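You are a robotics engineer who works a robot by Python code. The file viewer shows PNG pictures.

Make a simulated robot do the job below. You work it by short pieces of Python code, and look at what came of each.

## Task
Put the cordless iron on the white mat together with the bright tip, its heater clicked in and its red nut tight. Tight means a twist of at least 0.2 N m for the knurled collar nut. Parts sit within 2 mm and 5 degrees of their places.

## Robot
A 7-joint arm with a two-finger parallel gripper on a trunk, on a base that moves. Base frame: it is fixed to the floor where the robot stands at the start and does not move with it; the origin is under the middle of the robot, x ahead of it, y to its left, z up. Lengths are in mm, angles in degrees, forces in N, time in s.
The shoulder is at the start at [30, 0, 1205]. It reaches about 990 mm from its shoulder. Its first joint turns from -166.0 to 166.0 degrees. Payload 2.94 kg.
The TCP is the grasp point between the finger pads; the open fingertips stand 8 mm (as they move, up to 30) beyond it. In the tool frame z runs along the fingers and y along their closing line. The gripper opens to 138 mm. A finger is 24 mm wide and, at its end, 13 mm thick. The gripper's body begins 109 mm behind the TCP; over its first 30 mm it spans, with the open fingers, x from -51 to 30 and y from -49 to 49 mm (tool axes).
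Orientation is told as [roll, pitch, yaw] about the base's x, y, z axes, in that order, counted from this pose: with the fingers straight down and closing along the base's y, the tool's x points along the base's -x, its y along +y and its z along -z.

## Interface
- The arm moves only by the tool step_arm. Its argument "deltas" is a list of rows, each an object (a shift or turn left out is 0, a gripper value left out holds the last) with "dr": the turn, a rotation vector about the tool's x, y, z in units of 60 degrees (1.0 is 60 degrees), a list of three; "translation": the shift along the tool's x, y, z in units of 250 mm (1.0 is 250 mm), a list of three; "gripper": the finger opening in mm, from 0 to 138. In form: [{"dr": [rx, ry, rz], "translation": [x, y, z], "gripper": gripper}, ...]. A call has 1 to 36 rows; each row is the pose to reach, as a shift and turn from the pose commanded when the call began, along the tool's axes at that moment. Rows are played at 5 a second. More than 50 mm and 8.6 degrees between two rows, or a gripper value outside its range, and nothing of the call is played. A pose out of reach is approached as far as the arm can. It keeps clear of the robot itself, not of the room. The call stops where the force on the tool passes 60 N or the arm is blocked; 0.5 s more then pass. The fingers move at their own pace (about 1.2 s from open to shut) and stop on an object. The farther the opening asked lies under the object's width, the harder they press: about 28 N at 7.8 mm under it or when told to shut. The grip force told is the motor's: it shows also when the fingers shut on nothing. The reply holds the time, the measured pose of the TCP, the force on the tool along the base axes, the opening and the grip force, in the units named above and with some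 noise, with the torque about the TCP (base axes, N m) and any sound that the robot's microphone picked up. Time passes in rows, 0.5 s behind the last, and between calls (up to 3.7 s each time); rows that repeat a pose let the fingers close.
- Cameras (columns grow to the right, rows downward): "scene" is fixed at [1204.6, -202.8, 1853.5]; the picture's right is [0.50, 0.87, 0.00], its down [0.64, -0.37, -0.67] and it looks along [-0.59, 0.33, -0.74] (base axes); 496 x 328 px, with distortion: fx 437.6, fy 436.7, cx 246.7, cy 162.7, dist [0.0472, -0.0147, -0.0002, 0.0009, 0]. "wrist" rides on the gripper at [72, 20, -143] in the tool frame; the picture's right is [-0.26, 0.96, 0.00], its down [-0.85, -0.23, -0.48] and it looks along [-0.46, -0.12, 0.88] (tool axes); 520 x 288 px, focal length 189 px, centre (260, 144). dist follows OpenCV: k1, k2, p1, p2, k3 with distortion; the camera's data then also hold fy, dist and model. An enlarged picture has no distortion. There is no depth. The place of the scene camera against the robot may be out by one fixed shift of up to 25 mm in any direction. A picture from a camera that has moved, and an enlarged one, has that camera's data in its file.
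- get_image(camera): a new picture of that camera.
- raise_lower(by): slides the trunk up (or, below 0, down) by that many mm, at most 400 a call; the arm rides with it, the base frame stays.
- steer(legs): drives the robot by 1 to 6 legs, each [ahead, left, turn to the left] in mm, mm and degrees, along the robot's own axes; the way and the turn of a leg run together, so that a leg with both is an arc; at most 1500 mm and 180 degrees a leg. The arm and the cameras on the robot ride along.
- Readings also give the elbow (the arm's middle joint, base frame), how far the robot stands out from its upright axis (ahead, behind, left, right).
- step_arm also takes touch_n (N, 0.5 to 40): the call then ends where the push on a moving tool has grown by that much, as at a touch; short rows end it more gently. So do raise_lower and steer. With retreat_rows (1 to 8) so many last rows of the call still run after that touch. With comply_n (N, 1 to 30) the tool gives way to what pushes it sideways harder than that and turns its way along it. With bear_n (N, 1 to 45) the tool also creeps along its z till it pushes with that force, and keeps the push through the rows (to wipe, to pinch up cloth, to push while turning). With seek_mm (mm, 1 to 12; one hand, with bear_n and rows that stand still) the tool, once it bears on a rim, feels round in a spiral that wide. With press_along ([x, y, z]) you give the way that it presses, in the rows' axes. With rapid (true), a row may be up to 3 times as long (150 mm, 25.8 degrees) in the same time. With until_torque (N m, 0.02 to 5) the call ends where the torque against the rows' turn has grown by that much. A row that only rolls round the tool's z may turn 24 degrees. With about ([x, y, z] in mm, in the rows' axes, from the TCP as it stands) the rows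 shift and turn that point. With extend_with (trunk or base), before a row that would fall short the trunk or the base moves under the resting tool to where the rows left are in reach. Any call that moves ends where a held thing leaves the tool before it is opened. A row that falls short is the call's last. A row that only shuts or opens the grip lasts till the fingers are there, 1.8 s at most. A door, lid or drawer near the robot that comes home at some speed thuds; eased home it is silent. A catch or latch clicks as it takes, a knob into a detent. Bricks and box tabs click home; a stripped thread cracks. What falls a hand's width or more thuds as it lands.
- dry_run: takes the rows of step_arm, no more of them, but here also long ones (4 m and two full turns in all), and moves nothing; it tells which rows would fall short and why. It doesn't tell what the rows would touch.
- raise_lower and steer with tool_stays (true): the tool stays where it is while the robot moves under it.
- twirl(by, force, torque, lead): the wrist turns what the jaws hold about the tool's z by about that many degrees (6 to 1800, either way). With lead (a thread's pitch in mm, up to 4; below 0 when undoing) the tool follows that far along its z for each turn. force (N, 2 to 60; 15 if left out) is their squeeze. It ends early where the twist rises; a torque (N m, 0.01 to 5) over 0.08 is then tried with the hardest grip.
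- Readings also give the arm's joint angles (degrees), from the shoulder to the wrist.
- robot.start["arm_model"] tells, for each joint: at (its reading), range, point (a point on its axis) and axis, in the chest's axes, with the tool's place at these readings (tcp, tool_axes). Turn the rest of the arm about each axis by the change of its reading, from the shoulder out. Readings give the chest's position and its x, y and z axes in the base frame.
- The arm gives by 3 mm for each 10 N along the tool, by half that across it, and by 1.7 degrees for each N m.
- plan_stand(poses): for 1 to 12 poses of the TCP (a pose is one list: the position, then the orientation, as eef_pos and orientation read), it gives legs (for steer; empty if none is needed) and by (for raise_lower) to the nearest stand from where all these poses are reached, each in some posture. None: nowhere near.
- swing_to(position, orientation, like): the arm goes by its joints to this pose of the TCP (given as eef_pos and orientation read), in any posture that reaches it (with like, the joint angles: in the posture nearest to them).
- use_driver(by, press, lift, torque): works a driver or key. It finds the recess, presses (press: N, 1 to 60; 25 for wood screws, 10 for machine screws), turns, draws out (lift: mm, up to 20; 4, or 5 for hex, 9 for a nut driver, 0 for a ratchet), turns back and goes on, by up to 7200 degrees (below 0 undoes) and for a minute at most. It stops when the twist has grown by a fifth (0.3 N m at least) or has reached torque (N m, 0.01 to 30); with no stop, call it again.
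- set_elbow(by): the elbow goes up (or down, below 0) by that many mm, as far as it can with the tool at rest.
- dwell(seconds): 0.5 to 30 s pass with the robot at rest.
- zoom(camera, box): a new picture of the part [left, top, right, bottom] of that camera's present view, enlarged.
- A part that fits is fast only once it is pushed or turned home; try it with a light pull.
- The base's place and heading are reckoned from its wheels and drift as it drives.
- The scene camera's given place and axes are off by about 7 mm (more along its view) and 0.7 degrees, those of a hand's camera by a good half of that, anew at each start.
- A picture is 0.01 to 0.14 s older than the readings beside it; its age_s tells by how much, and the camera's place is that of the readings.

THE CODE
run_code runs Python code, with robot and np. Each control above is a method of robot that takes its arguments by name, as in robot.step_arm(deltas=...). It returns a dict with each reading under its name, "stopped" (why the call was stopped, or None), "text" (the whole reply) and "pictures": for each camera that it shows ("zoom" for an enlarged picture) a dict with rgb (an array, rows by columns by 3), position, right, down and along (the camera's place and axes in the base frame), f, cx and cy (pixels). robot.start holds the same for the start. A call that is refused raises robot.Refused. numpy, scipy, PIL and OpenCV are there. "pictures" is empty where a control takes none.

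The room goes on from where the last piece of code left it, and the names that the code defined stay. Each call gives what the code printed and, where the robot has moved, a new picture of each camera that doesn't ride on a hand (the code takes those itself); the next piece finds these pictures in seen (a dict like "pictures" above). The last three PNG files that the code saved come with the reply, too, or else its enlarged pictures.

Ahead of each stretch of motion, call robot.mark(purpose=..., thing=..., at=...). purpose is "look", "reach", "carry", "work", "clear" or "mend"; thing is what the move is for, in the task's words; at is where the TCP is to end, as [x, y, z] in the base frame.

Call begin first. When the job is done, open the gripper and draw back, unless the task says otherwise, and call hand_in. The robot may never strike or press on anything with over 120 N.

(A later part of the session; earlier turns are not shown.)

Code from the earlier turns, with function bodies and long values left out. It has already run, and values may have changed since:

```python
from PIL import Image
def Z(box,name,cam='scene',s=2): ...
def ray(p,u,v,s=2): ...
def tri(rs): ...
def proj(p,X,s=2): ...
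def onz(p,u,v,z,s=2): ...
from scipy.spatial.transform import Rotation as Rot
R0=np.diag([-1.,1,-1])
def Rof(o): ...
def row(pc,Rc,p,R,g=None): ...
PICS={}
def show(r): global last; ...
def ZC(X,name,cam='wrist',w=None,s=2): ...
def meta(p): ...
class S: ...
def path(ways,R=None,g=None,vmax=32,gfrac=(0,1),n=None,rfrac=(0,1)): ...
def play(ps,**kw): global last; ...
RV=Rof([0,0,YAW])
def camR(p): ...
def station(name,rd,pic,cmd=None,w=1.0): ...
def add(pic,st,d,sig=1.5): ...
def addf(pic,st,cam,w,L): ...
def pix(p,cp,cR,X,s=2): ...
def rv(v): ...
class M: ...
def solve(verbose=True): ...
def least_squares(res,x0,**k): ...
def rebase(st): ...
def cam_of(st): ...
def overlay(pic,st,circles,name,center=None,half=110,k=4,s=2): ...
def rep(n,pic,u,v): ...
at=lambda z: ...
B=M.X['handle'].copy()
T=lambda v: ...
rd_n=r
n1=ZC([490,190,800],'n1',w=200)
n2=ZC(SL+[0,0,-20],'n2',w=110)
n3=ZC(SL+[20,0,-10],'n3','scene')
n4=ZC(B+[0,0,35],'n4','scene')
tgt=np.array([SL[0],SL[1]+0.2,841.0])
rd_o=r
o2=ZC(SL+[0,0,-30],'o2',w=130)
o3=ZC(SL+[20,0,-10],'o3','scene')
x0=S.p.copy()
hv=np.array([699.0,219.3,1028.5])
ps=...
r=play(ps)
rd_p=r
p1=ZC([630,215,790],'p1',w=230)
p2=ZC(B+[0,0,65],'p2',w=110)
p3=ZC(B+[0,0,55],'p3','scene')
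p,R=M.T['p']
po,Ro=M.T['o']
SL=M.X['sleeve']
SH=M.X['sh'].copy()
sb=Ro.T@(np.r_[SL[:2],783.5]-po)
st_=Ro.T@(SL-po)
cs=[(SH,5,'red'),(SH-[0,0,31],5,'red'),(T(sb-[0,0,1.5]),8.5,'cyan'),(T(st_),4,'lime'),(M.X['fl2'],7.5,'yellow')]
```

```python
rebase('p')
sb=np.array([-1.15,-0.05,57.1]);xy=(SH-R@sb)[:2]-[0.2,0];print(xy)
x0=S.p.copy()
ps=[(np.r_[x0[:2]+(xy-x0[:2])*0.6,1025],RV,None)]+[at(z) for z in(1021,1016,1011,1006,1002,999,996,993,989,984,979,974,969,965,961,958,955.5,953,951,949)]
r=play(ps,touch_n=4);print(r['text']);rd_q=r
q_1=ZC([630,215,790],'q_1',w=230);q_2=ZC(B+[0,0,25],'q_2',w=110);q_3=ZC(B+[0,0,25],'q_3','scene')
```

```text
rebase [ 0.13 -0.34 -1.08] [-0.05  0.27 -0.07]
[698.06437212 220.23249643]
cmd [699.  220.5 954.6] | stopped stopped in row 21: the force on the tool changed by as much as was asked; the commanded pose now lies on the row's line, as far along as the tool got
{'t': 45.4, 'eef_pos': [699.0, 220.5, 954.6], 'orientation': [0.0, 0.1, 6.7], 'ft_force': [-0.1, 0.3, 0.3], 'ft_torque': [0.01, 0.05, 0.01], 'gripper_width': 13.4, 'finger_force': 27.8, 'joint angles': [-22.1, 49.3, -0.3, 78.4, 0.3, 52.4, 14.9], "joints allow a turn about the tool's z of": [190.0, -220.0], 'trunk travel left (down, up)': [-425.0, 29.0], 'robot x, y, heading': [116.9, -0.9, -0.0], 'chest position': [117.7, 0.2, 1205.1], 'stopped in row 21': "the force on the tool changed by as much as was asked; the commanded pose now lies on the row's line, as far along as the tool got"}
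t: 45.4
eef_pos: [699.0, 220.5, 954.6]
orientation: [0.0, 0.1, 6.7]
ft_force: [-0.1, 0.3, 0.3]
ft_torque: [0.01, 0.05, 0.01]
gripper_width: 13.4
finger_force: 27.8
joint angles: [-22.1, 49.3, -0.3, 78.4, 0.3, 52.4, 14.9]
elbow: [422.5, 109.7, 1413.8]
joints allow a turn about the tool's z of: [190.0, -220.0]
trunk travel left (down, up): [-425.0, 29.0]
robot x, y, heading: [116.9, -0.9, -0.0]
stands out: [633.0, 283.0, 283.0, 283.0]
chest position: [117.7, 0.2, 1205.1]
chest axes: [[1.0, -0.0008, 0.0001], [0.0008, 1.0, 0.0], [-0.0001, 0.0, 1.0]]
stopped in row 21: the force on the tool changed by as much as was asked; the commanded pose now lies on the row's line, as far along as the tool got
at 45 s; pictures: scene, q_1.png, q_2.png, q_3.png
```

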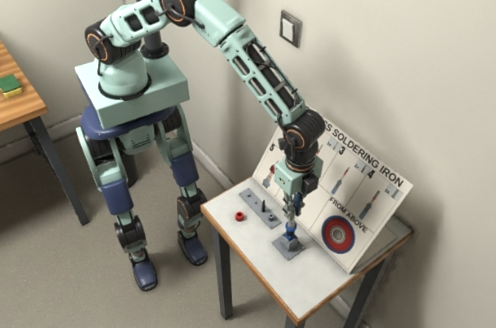

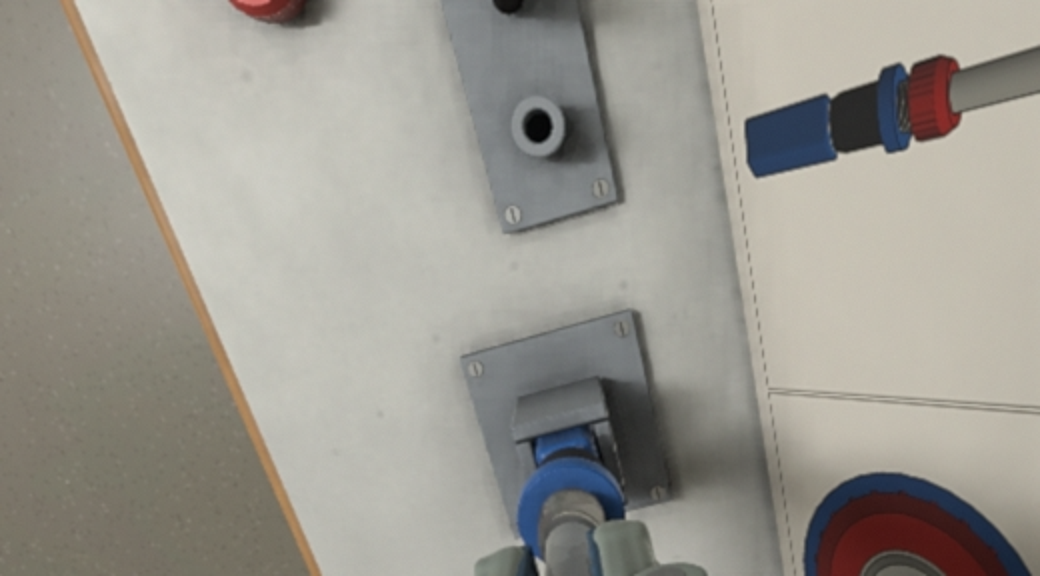

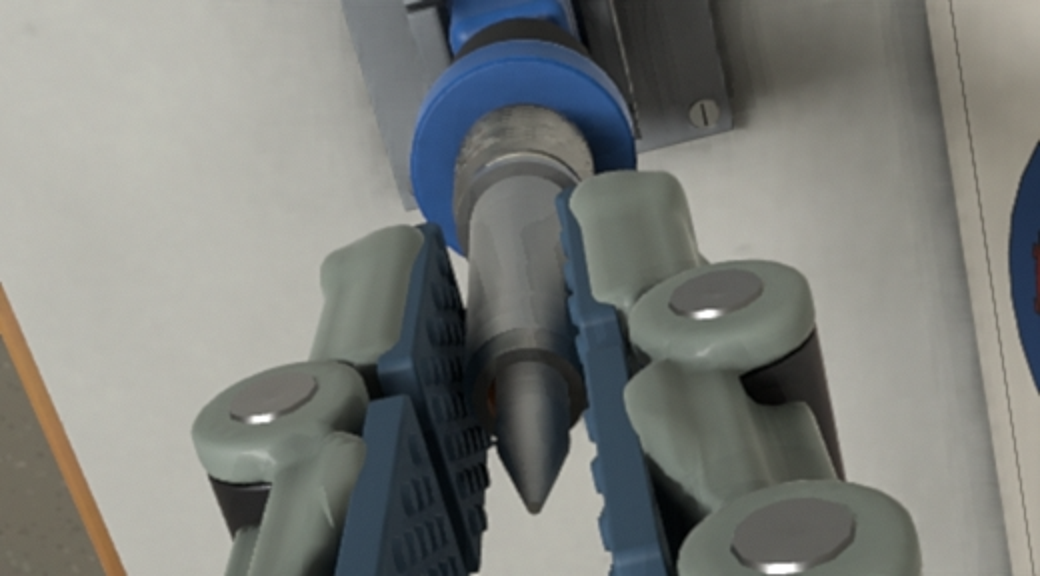

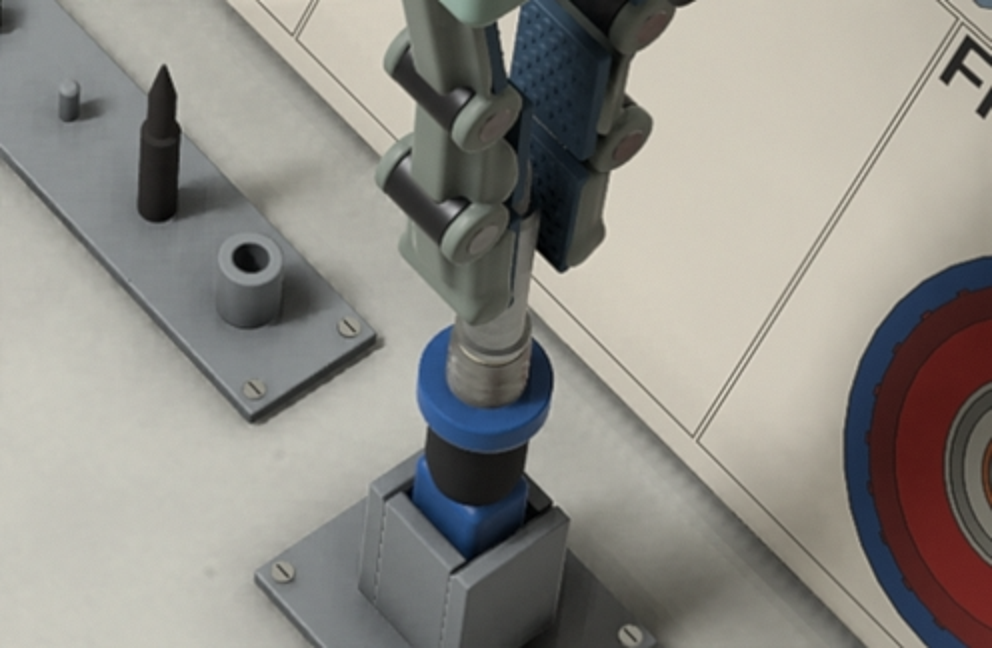

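```python
S.p=np.r_[xy,954.6]
robot.mark(purpose='clear',thing='sleeve',at=[xy[0],xy[1],954.6])
r=play([(S.p.copy(),RV,32.)])
NT=M.X['nut'].copy()
robot.mark(purpose='reach',thing='red nut',at=[NT[0],NT[1],812])
hv=np.array([NT[0]-0.5,NT[1],842])
ps=path([[xy[0]-12,xy[1]-1.4,965],[xy[0]-42,xy[1]-5,968],[585,172,925],[hv[0]+3,hv[1]+2,870],hv],RV,42,vmax=30)
r=play(ps);rd_r=r
r_1=ZC([520,180,785],'r_1',w=250);r_2=ZC(NT+[0,0,-5],'r_2',w=130);r_3=ZC(NT+[0,25,15],'r_3','scene');r_4=ZC(B+[0,0,35],'r_4','scene')
Image.open('r_1.png').save('a.png');Image.open('r_2.png').save('b.png');Image.open('r_3.png').save('c.png')
```

```text
cmd [698.06 220.23 954.6 ] | stopped None
{'t': 46.2, 'eef_pos': [698.9, 220.5, 954.6], 'orientation': [0.0, 0.1, 6.7], 'ft_force': [-0.2, -0.3, 0.5], 'mean force': [-0.38, -0.24, -0.23], 'ft_torque': [0.02, -0.01, -0.01], 'gripper_width': 32.5, 'finger_force': 0.0, 'joint angles': [-22.1, 49.3, -0.3, 78.5, 0.3, 52.4, 14.9], "joints allow a turn about the tool's z of": [190.0, -220.0], 'trunk travel left (down, up)': [-425.0, 29.0], 'robot x, y, heading': [116.9, -0.9, -0.0], 'chest position': [117.7, 0.2, 1205.2]}
cmd [549.59 147.92 842.  ] | stopped None
{'t': 48.9, 'eef_pos': [549.4, 149.2, 842.2], 'orientation': [-0.2, -0.1, 6.8], 'ft_force': [0.1, -0.1, 0.1], 'ft_torque': [-0.02, 0.0, 0.03], 'gripper_width': 41.3, 'finger_force': 0.0, 'joint angles': [-20.7, 45.3, -0.3, 115.5, -0.1, 19.1, 13.7], "joints allow a turn about the tool's z of": [210.0, -240.0], 'trunk travel left (down, up)': [-425.0, 29.0], 'robot x, y, heading': [116.9, -0.9, -0.0], 'chest position': [117.7, 0.3, 1205.2]}
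at 49 s; pictures: scene, a.png, b.png, c.png
```

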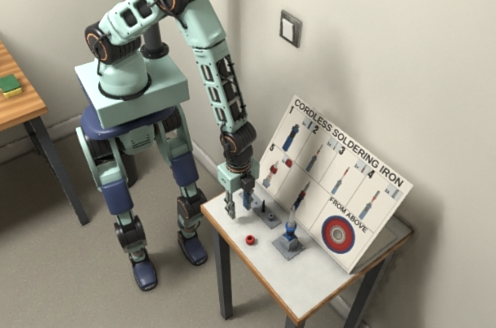

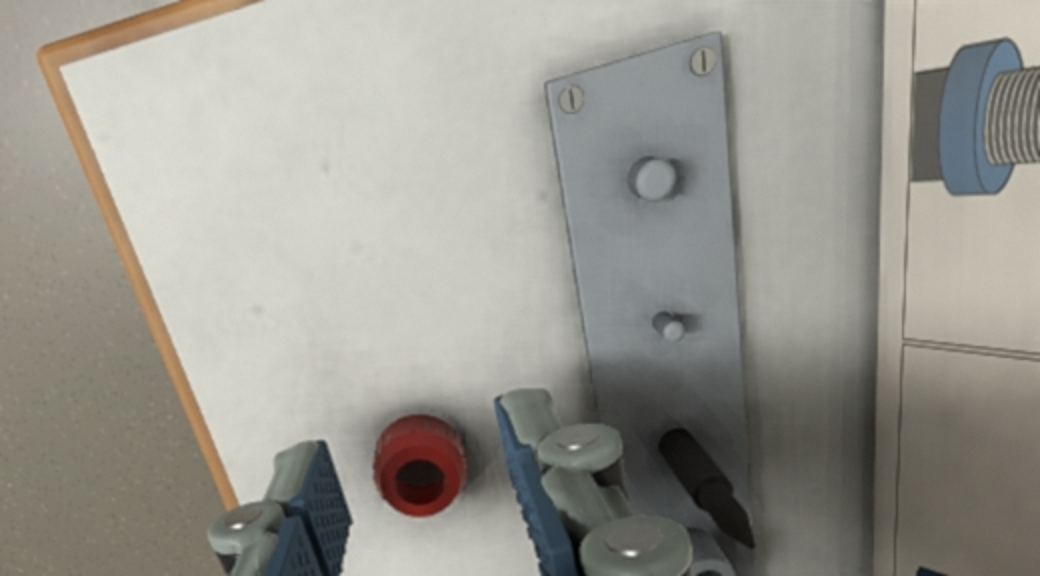

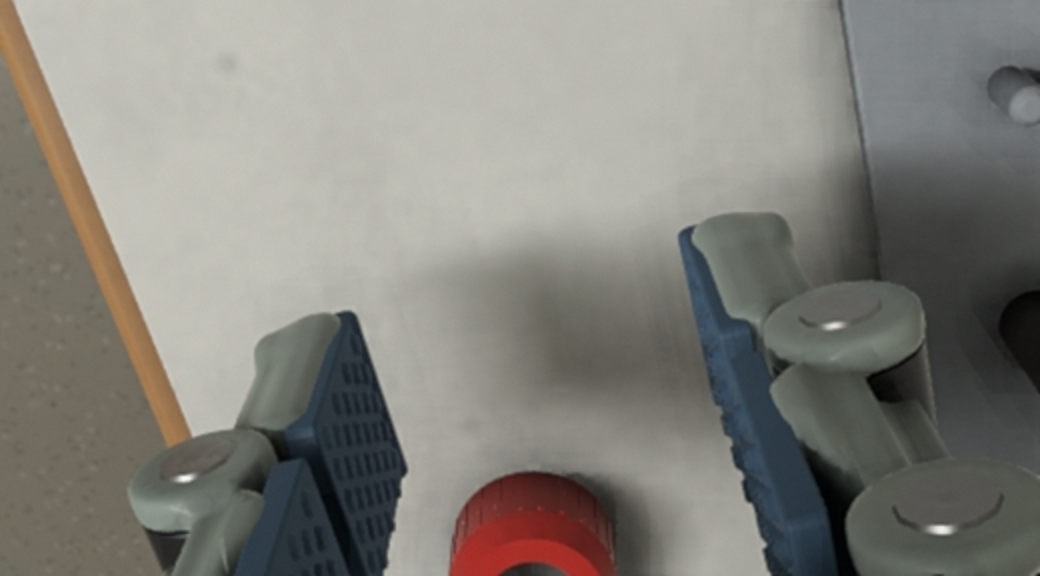

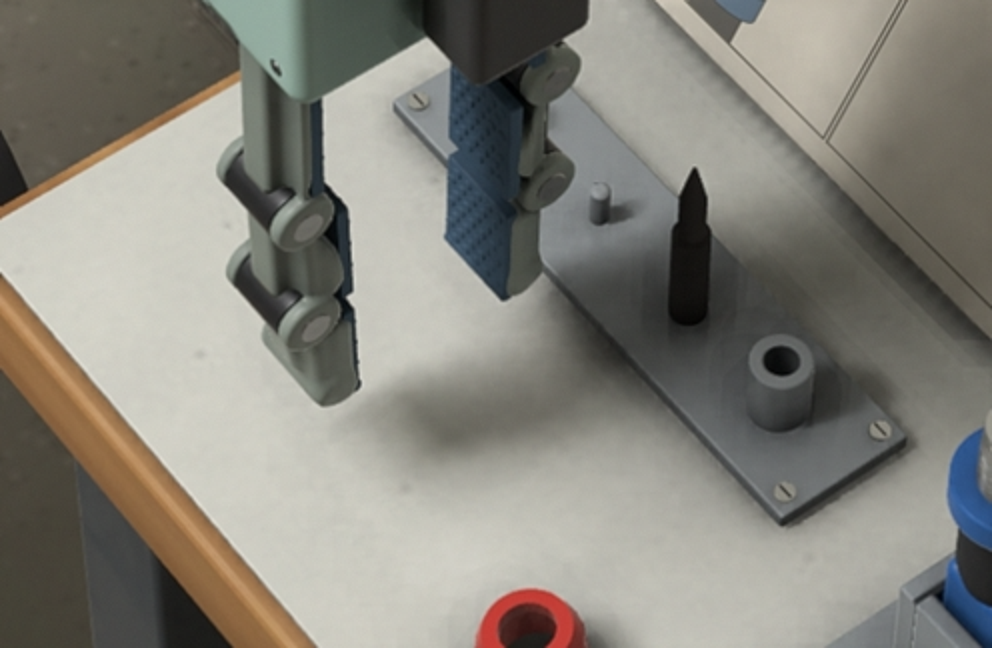

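View /workdir/runs/start0/r_4.png

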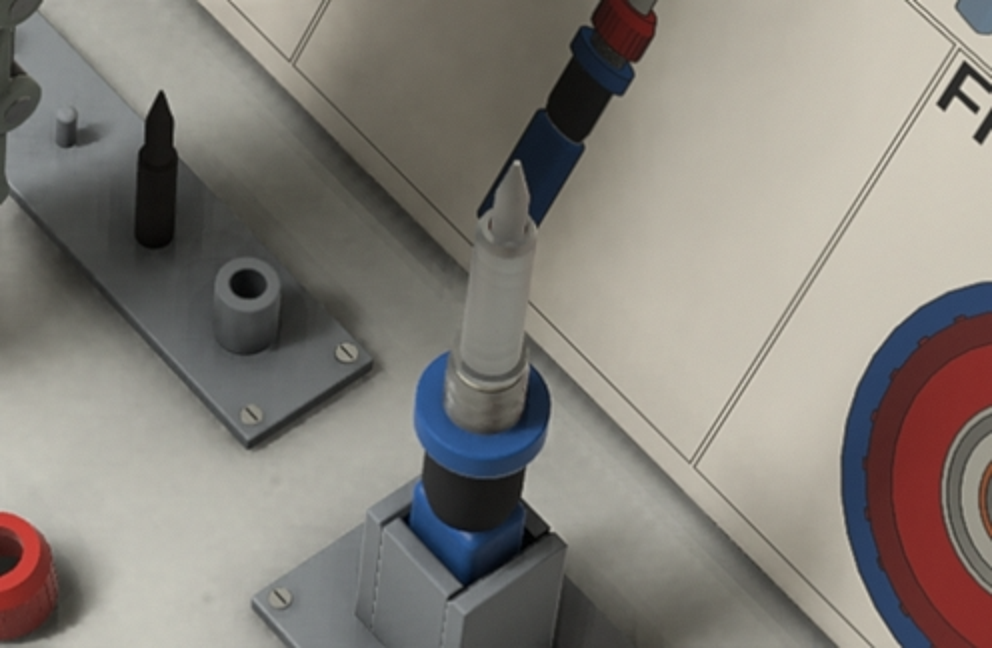

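```python
s_1=ZC([570,170,790],'s_1',w=250);s_2=ZC([600,150,790],'s_2',w=130);s_3=ZC([610,165,800],'s_3','scene')
print([(k,PICS[k]['age_s'],PICS[k]['position']) for k in('r_1','r_2','s_1','s_2')])
```

```text
[('r_1', 0.099, array([474.9, 160.1, 984.9])), ('r_2', 0.094, array([474.7, 159.9, 984.8])), ('s_1', 0.094, array([474.8, 159.9, 984.8])), ('s_2', 0.094, array([474.8, 159.9, 984.8]))]
at 49 s; pictures: s_1.png, s_2.png, s_3.png
```

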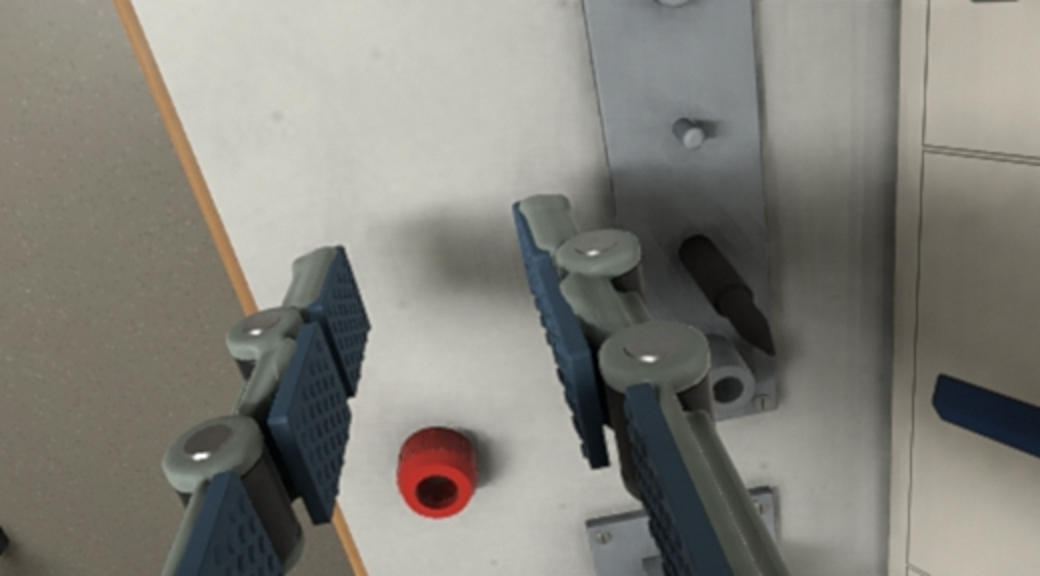

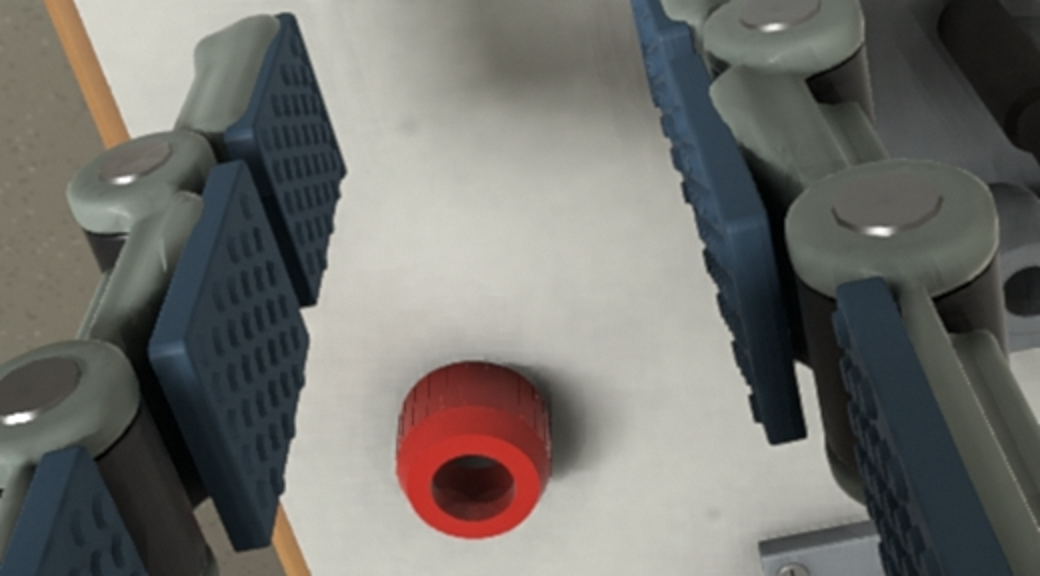

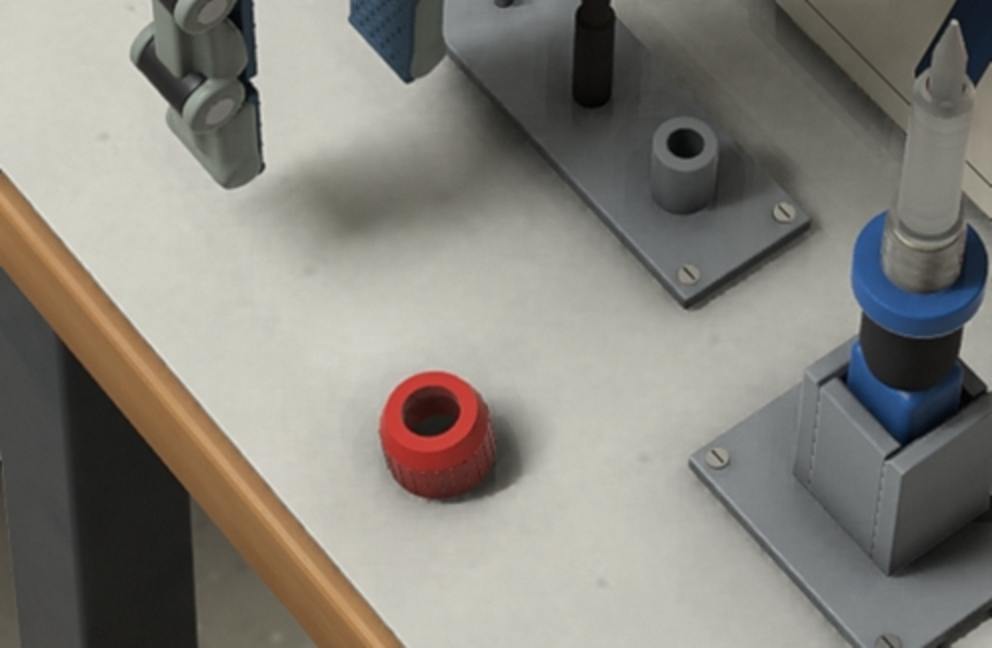

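```python
s_3b=ZC([610,165,800],'s_3b','scene')
r=robot.dwell(seconds=1.0);print(r['text']);rd_t=r
t_1=ZC([570,170,790],'t_1',w=250);t_2=ZC([620,140,790],'t_2',w=130);t_3=ZC([610,165,800],'t_3','scene')
```

```text
t: 50.5
eef_pos: [549.1, 148.9, 842.1]
orientation: [-0.2, -0.1, 6.8]
ft_force: [-0.2, 0.4, 0.9]
mean force: [-0.03, 0.07, 0.26]
ft_torque: [-0.02, 0.03, 0.0]
gripper_width: 41.3
finger_force: 0.1
joint angles: [-20.7, 45.3, -0.3, 115.5, -0.1, 19.1, 13.7]
elbow: [412.2, 100.5, 1432.3]
trunk travel left (down, up): [-425.0, 29.0]
robot x, y, heading: [116.9, -0.9, -0.0]
stands out: [483.0, 283.0, 283.0, 283.0]
chest position: [117.7, 0.2, 1205.2]
chest axes: [[1.0, -0.0008, 0.0], [0.0008, 1.0, 0.0], [0.0, 0.0, 1.0]]
at 50 s; pictures: scene, t_1.png, t_2.png, t_3.png
```

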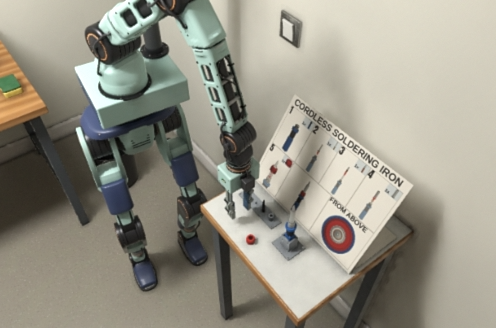

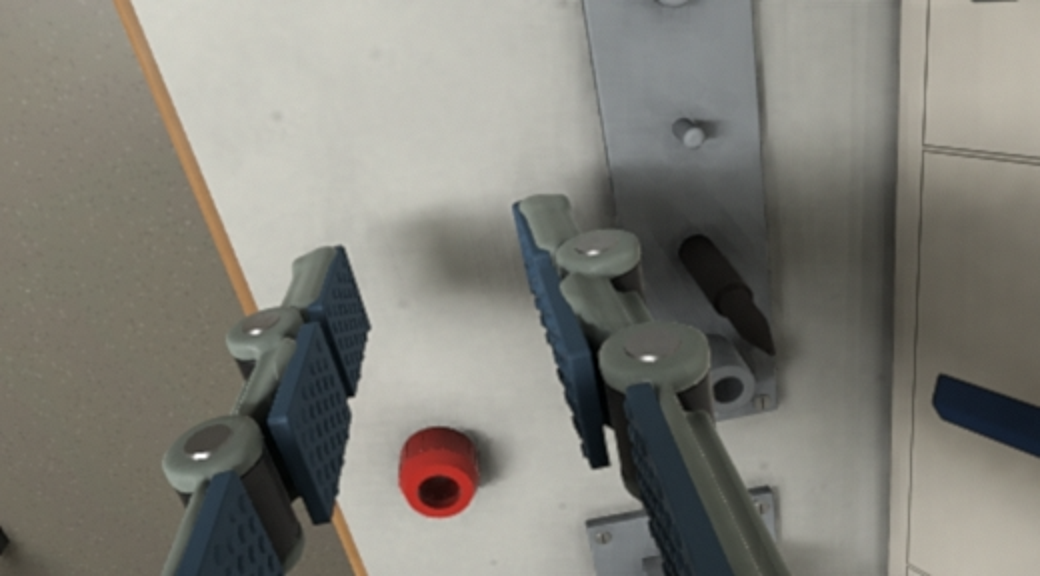

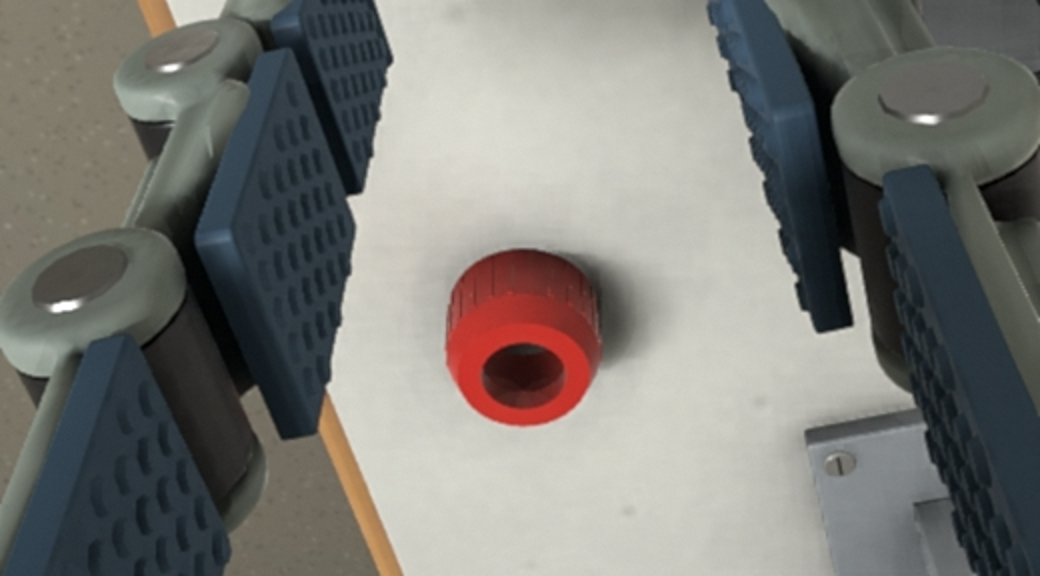

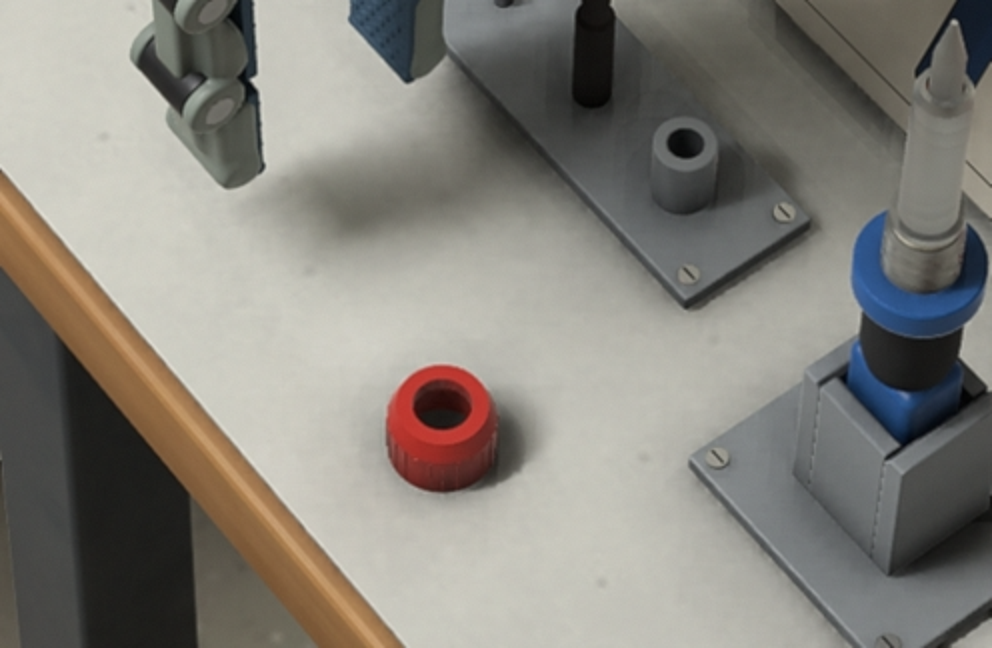

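```python
station('t',rd_t,t_1)
add(r_1,'t',dict(r1=(571,99),r2=(702,62),peg=(673,329)),2.5)
add(t_1,'t',dict(peg=(695,138),r3=(762,402),s1=(603,537),nut2=(438,492)))
add(t_2,'t',dict(nut2=(524,376),s1=(839,464),m1=(628,510),m2=(454,14)))
add(t_3,None,dict(nut2=(442,402),m1=(601,582),m2=(309,270),s1=(717,457),r3=(784,212),r4=(688,274)))
addf(r_3,'t','s',41.3,[('hp',-1,-1,309,227),('hd',-1,-1,317,329),('hp',-1,1,558,79),('hd',-1,1,553,185),('tipc',1,1,445,238),('tipc',-1,1,504,300)])
addf(r_2,'t','w',41.3,[('tipc',1,-1,354,314),('tipc',-1,-1,407,470),('tipc',1,1,679,237),('hd',1,-1,196,458),('hd',1,1,840,306),('hp',1,1,947,503)])
solve(False);p,R=M.T['t'];NT=M.X['nut2'].copy();print(p,NT,M.X['m1'],M.X['m2'],M.dz,M.X['nut'])
cs=[(NT,7.1,'cyan'),(NT,10.5,'cyan'),(NT-[0,0,5],13.3,'lime'),(np.r_[NT[:2],779],13.3,'yellow')]
print(overlay(t_2,'t',cs,'a.png',center=NT-[0,0,8],half=110),overlay(t_3,None,cs,'b.png',center=NT-[0,0,8],half=90))
z=Z([262,166,284,184],'c.png')
```

```text
t [  72.23   19.22 -142.89] [ 0.06 -0.16  0.03]
[549.51354952 148.01602896 841.96788609] [632.91396837 136.94945276 796.62843592] [683.45384293 150.41613443 778.12193992] [574.60630358 133.71130496 778.44402104] {30: 0, 4.8: np.float64(-2.5215256548058584), 9.5: np.float64(-1.7984294200550182), 13.4: np.float64(-1.3886668736774286), 24.9: np.float64(-0.5376027733068572), 25.0: np.float64(-0.8587492331762006), 28.2: np.float64(-0.5228110632316414), 41.3: np.float64(0.10646765407913554), 138: np.float64(-21.18136326620063)} [549.99882574 148.0535065  796.09105915]
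(206, 117, 8) (176, 165, 8)
at 50 s; pictures: a.png, b.png, c.png
```

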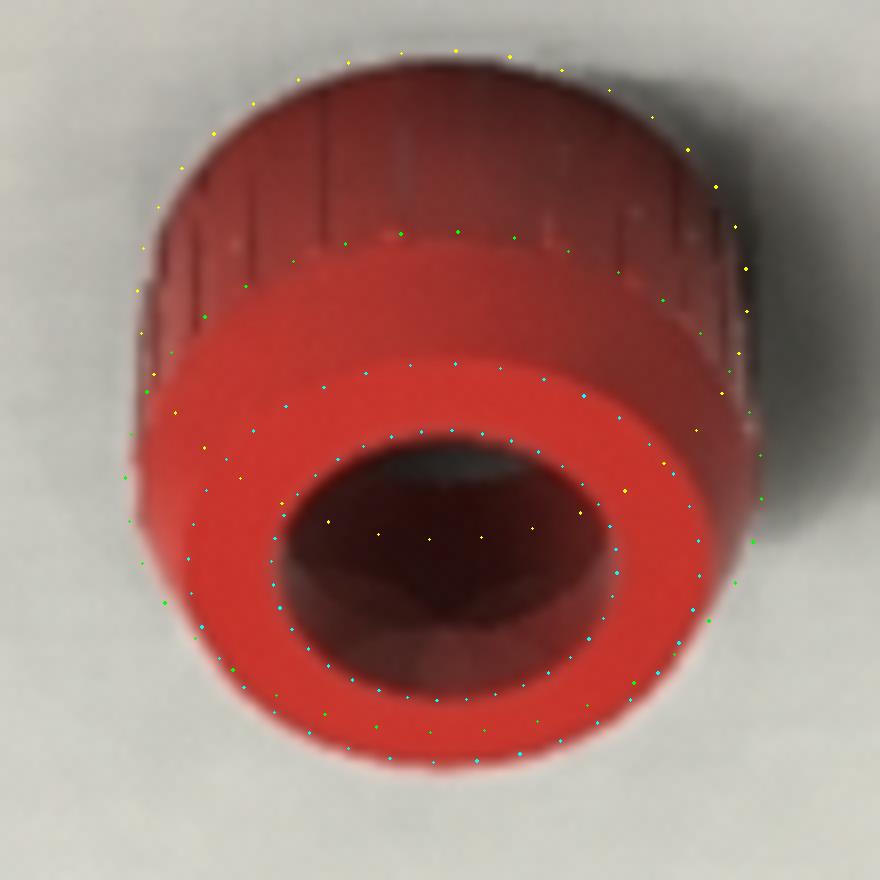

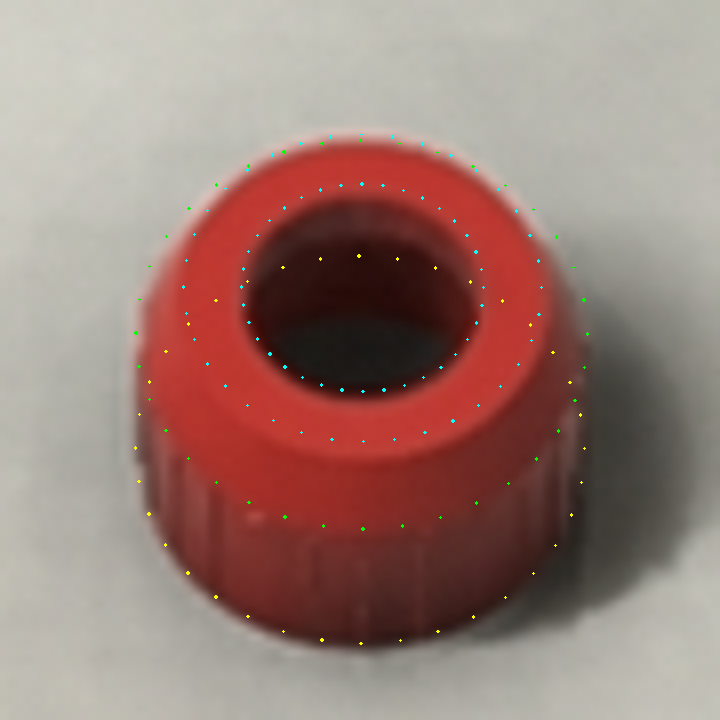

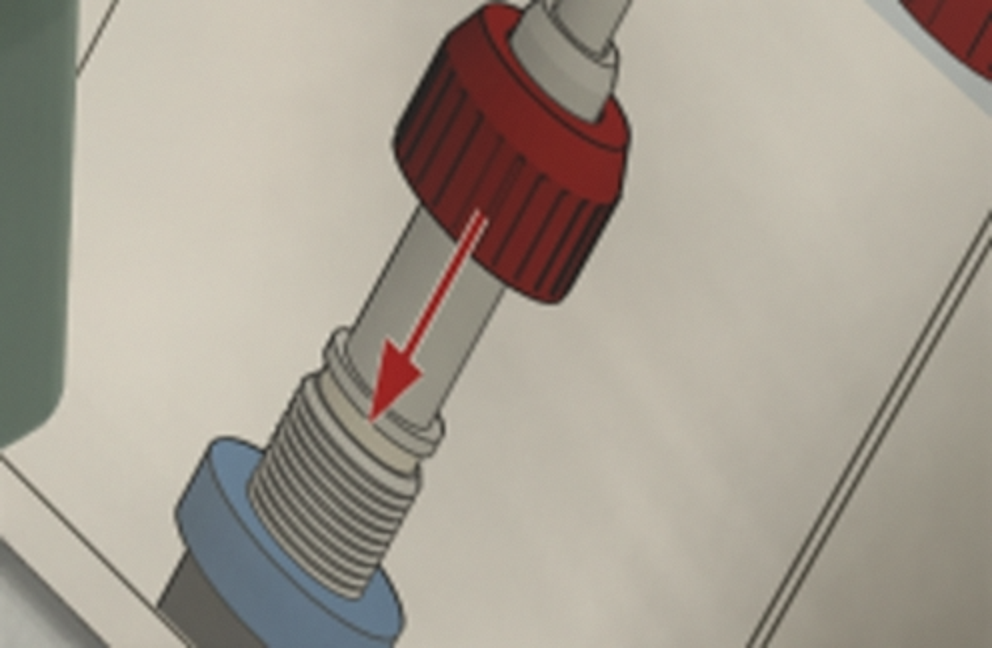

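```python
rebase('t')
NT=np.array([633.2,136.9,796.1])
robot.mark(purpose='reach',thing='red nut',at=[NT[0],NT[1],811])
r=play(path([[605,140.5,843],[NT[0],NT[1],833]],RV,vmax=24));rd_u=r
u_1=ZC([610,180,785],'u_1',w=280);u_2=ZC(NT+[0,0,-5],'u_2',w=130);u_3=ZC(NT+[5,25,15],'u_3','scene')
```

```text
rebase [-0.08  0.1  -0.03] [-0.22 -0.15 -0.04]
cmd [633.2 136.9 833. ] | stopped None
{'t': 52.1, 'eef_pos': [632.5, 135.6, 831.6], 'orientation': [-0.2, 0.0, 6.8], 'ft_force': [0.9, 0.0, 0.0], 'ft_torque': [0.04, 0.02, 0.02], 'gripper_width': 41.3, 'finger_force': 0.0, 'joint angles': [-15.6, 52.8, 0.2, 99.0, -0.9, 28.2, 9.7], "joints allow a turn about the tool's z of": [210.0, -230.0], 'trunk travel left (down, up)': [-425.0, 29.0], 'robot x, y, heading': [116.9, -0.9, -0.0], 'chest position': [117.8, 0.2, 1205.2]}
at 52 s; pictures: scene, u_1.png, u_2.png, u_3.png
```

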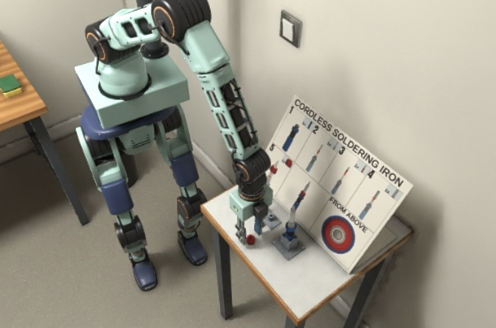

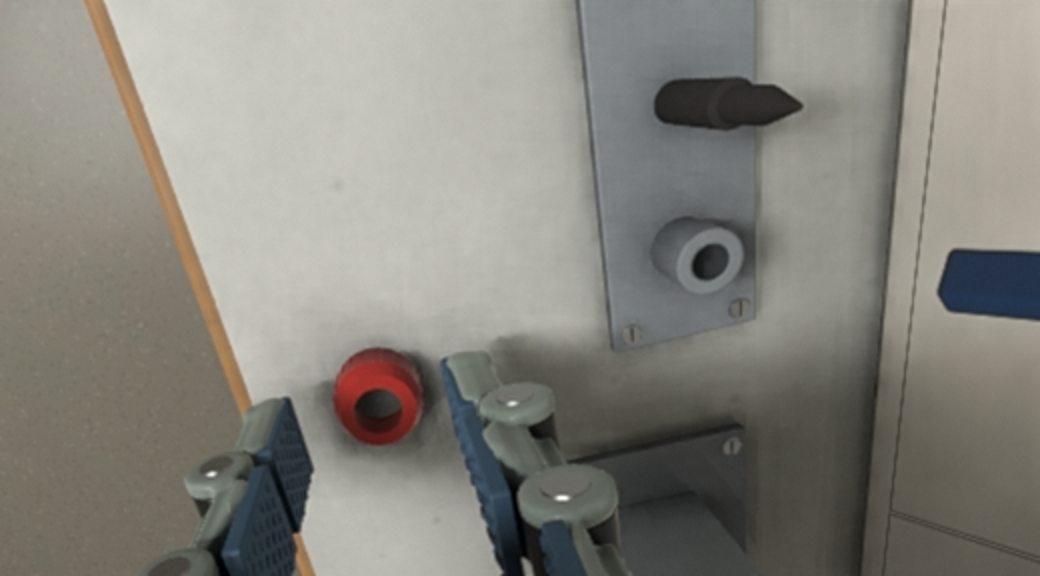

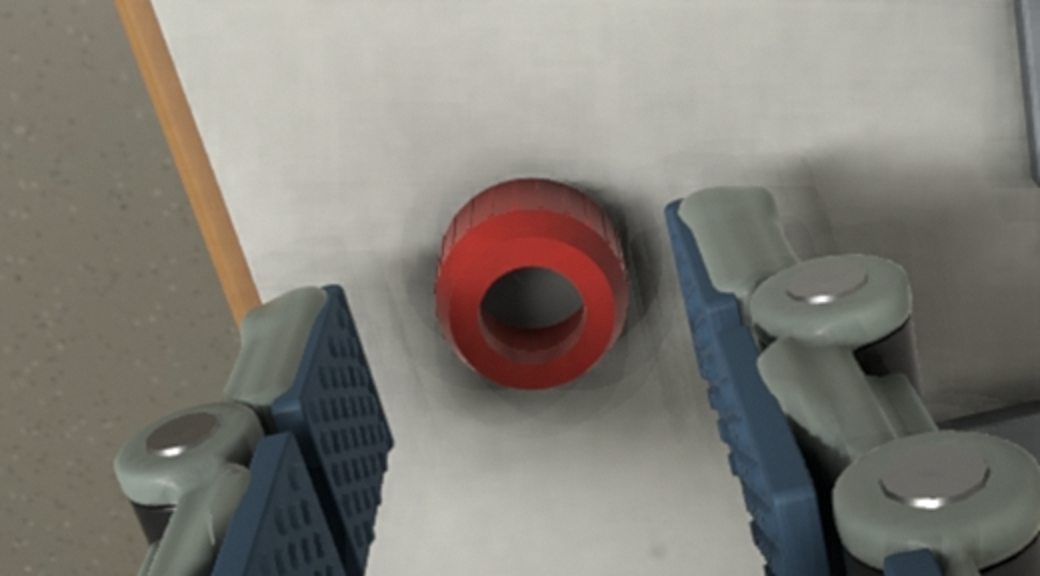

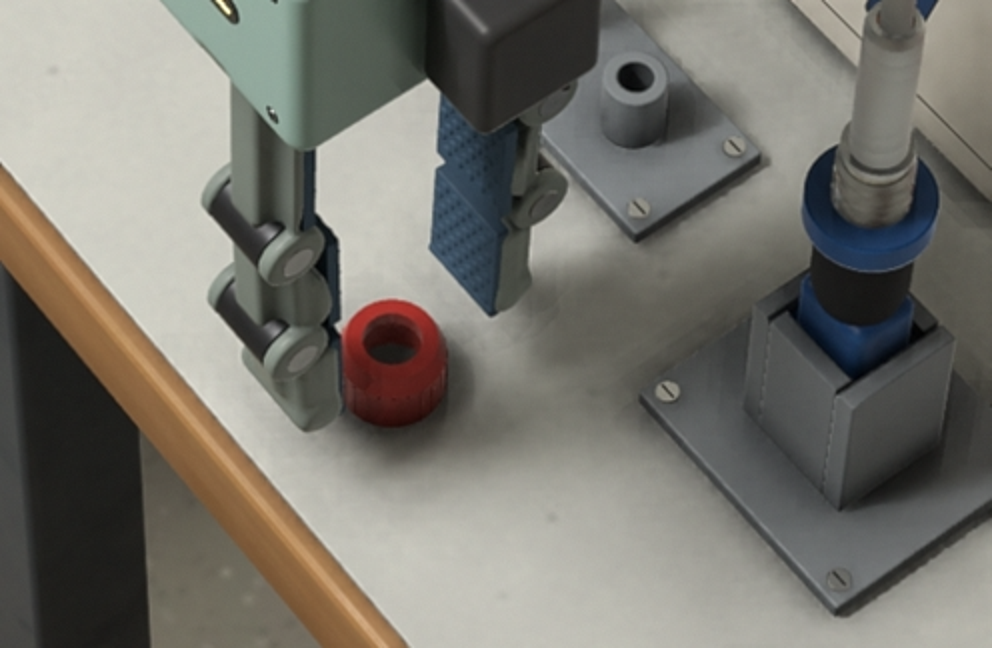

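```python
station('u',rd_u,u_1)
rep('nut2',t_3,442,404)
add(u_1,'u',dict(nut2=(379,410),r3=(739,308),r4=(632,335),s2=(732,446),black=(803,105),m2=(338,185),m1=(436,520)))
add(u_2,'u',dict(nut2=(532,314),m1=(657,551)))
add(u_3,None,dict(nut2=(392,338),s1=(667,391),r3=(735,146),r4=(639,208),s4=(839,579),m1=(551,517)))
addf(u_3,'u','s',41.3,[('hp',-1,-1,298,262),('hd',-1,-1,303,359),('hd',-1,1,544,203),('tipc',1,1,430,248),('tipc',-1,1,491,315)])
solve(False);p,R=M.T['u'];NT=M.X['nut2'].copy();print(p,NT,R.T@(NT-p),M.X['m1'])
assert np.linalg.norm((NT-p)[:2])<4
rebase('u')
tgt=np.array([NT[0],NT[1],811.0])
ps=path([tgt],RV,35,vmax=8);ps+=[(tgt,RV,0.)]
r=play(ps);rd_v=r
v_1=ZC([610,180,785],'v_1',w=280);v_2=ZC(NT+[0,0,-5],'v_2',w=130);v_3=ZC(NT+[5,25,15],'v_3','scene')
```

```text
u [  72.04   19.47 -142.07] [ 0.04 -0.14  0.08]
[632.94561655 135.80930615 831.14909435] [633.09644681 136.78062534 796.28586915] [-0.25142504  1.03875119 34.86070085] [683.47892246 150.25634901 778.16961865]
rebase [-0.25 -1.09 -1.85] [-0.15 -0.04  0.02]
cmd [633.1  136.78 811.  ] | stopped None
{'t': 53.8, 'eef_pos': [633.7, 137.8, 810.8], 'orientation': [-0.2, 0.0, 6.8], 'ft_force': [0.6, -0.2, 0.6], 'ft_torque': [-0.02, 0.02, -0.04], 'gripper_width': 26.2, 'finger_force': 27.7, 'joint angles': [-16.0, 55.4, 0.2, 97.9, -0.8, 26.6, 10.0], "joints allow a turn about the tool's z of": [210.0, -230.0], 'trunk travel left (down, up)': [-425.0, 29.0], 'robot x, y, heading': [116.9, -0.9, -0.0], 'chest position': [117.7, 0.2, 1205.2]}
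at 54 s; pictures: scene, v_1.png, v_2.png, v_3.png
```

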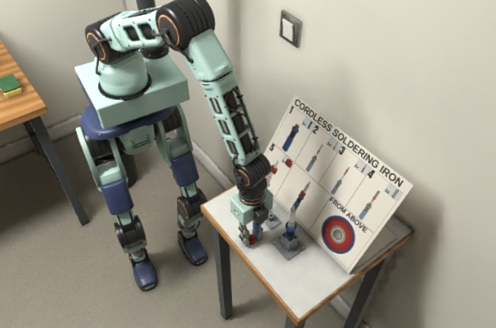

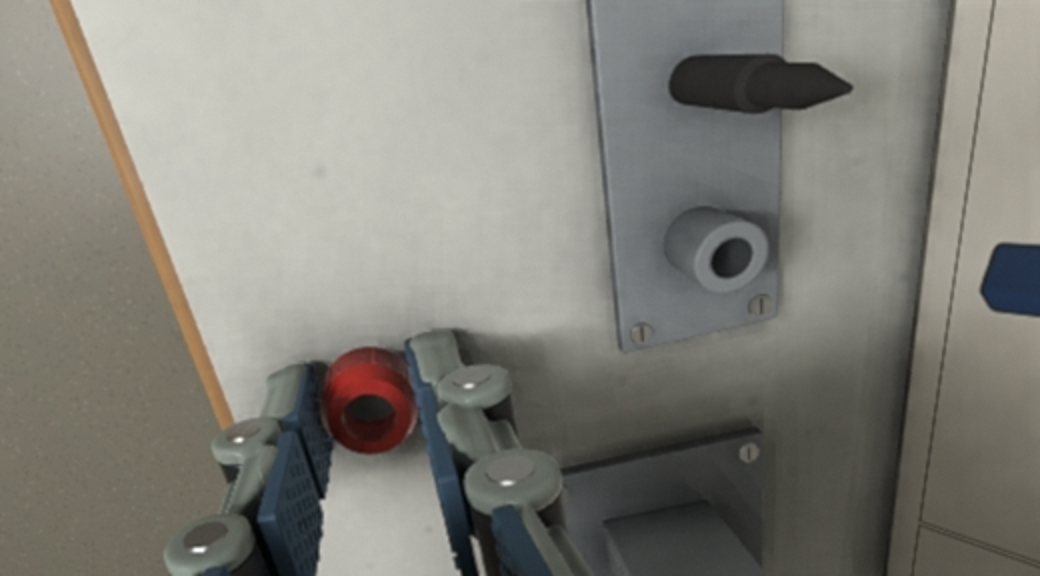

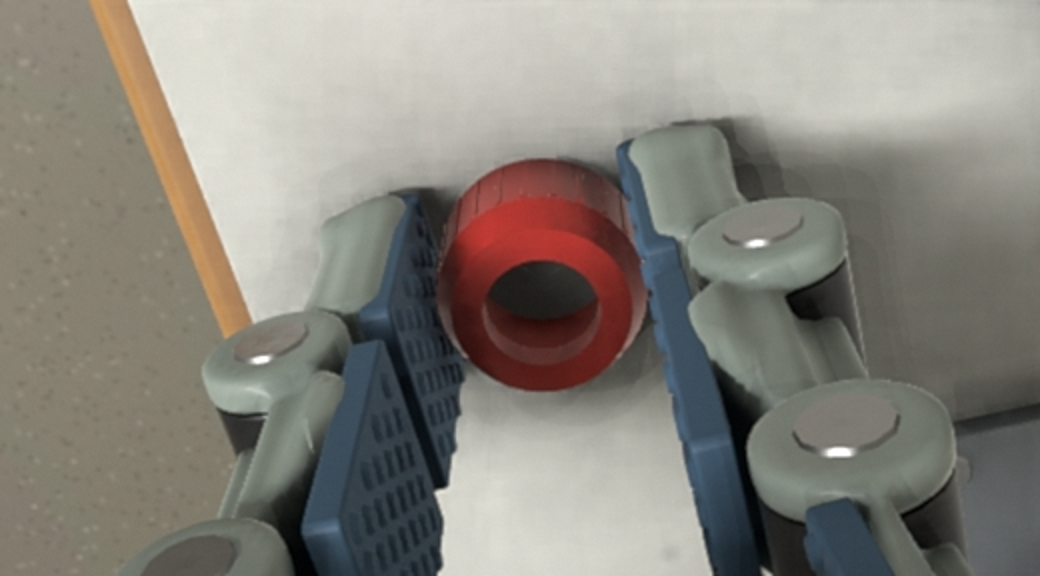

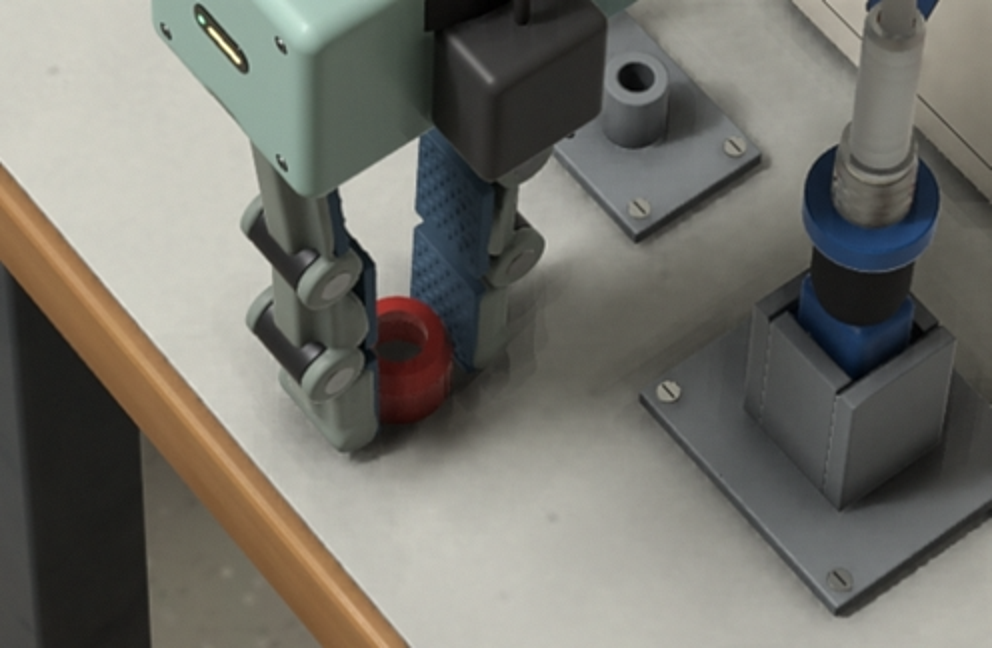

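```python
robot.mark(purpose='carry',thing='red nut',at=[B[0],B[1],926])
x0=S.p.copy();hv=np.array([699.2,219.6,1006])
ps=path([[x0[0],x0[1],835],[x0[0]+5,x0[1]+6,920],[x0[0]+25,x0[1]+31,1000],[hv[0]-13,hv[1]-16,1018],hv],RV,vmax=28)
print(np.array([p for p,_,_ in ps]).round(1))
r=play(ps);rd_w=r
w_1=ZC([630,215,790],'w_1',w=230);w_2=ZC(B+[0,0,65],'w_2',w=130);w_3=ZC(B+[0,0,55],'w_3','scene')
```

```text
[[ 633.1  136.8  814.4]
 [ 633.1  136.8  824. ]
 [ 633.1  136.8  838.9]
 [ 633.6  137.3  858.2]
 [ 634.8  138.8  880.8]
 [ 636.7  141.1  905.5]
 [ 639.4  144.4  931.4]
 [ 644.3  150.4  959.8]
 [ 651.2  159.1  985.2]
 [ 659.3  169.3 1001.7]
 [ 671.6  185.1 1012.6]
 [ 683.9  200.7 1017.8]
 [ 692.2  211.  1014.9]
 [ 697.4  217.4 1008.6]
 [ 699.2  219.6 1006. ]]
cmd [ 699.2  219.6 1006. ] | stopped None
{'t': 57.2, 'eef_pos': [699.2, 219.7, 1007.7], 'orientation': [-0.2, 0.0, 6.8], 'ft_force': [0.9, 0.2, 0.2], 'ft_torque': [-0.01, -0.01, -0.02], 'gripper_width': 26.2, 'finger_force': 27.9, 'joint angles': [-21.5, 44.7, 0.7, 77.3, -0.8, 58.0, 15.6], "joints allow a turn about the tool's z of": [190.0, -220.0], 'trunk travel left (down, up)': [-425.0, 29.0], 'robot x, y, heading': [116.9, -0.9, -0.0], 'chest position': [117.7, 0.2, 1205.2]}
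at 57 s; pictures: scene, w_1.png, w_2.png, w_3.png
```

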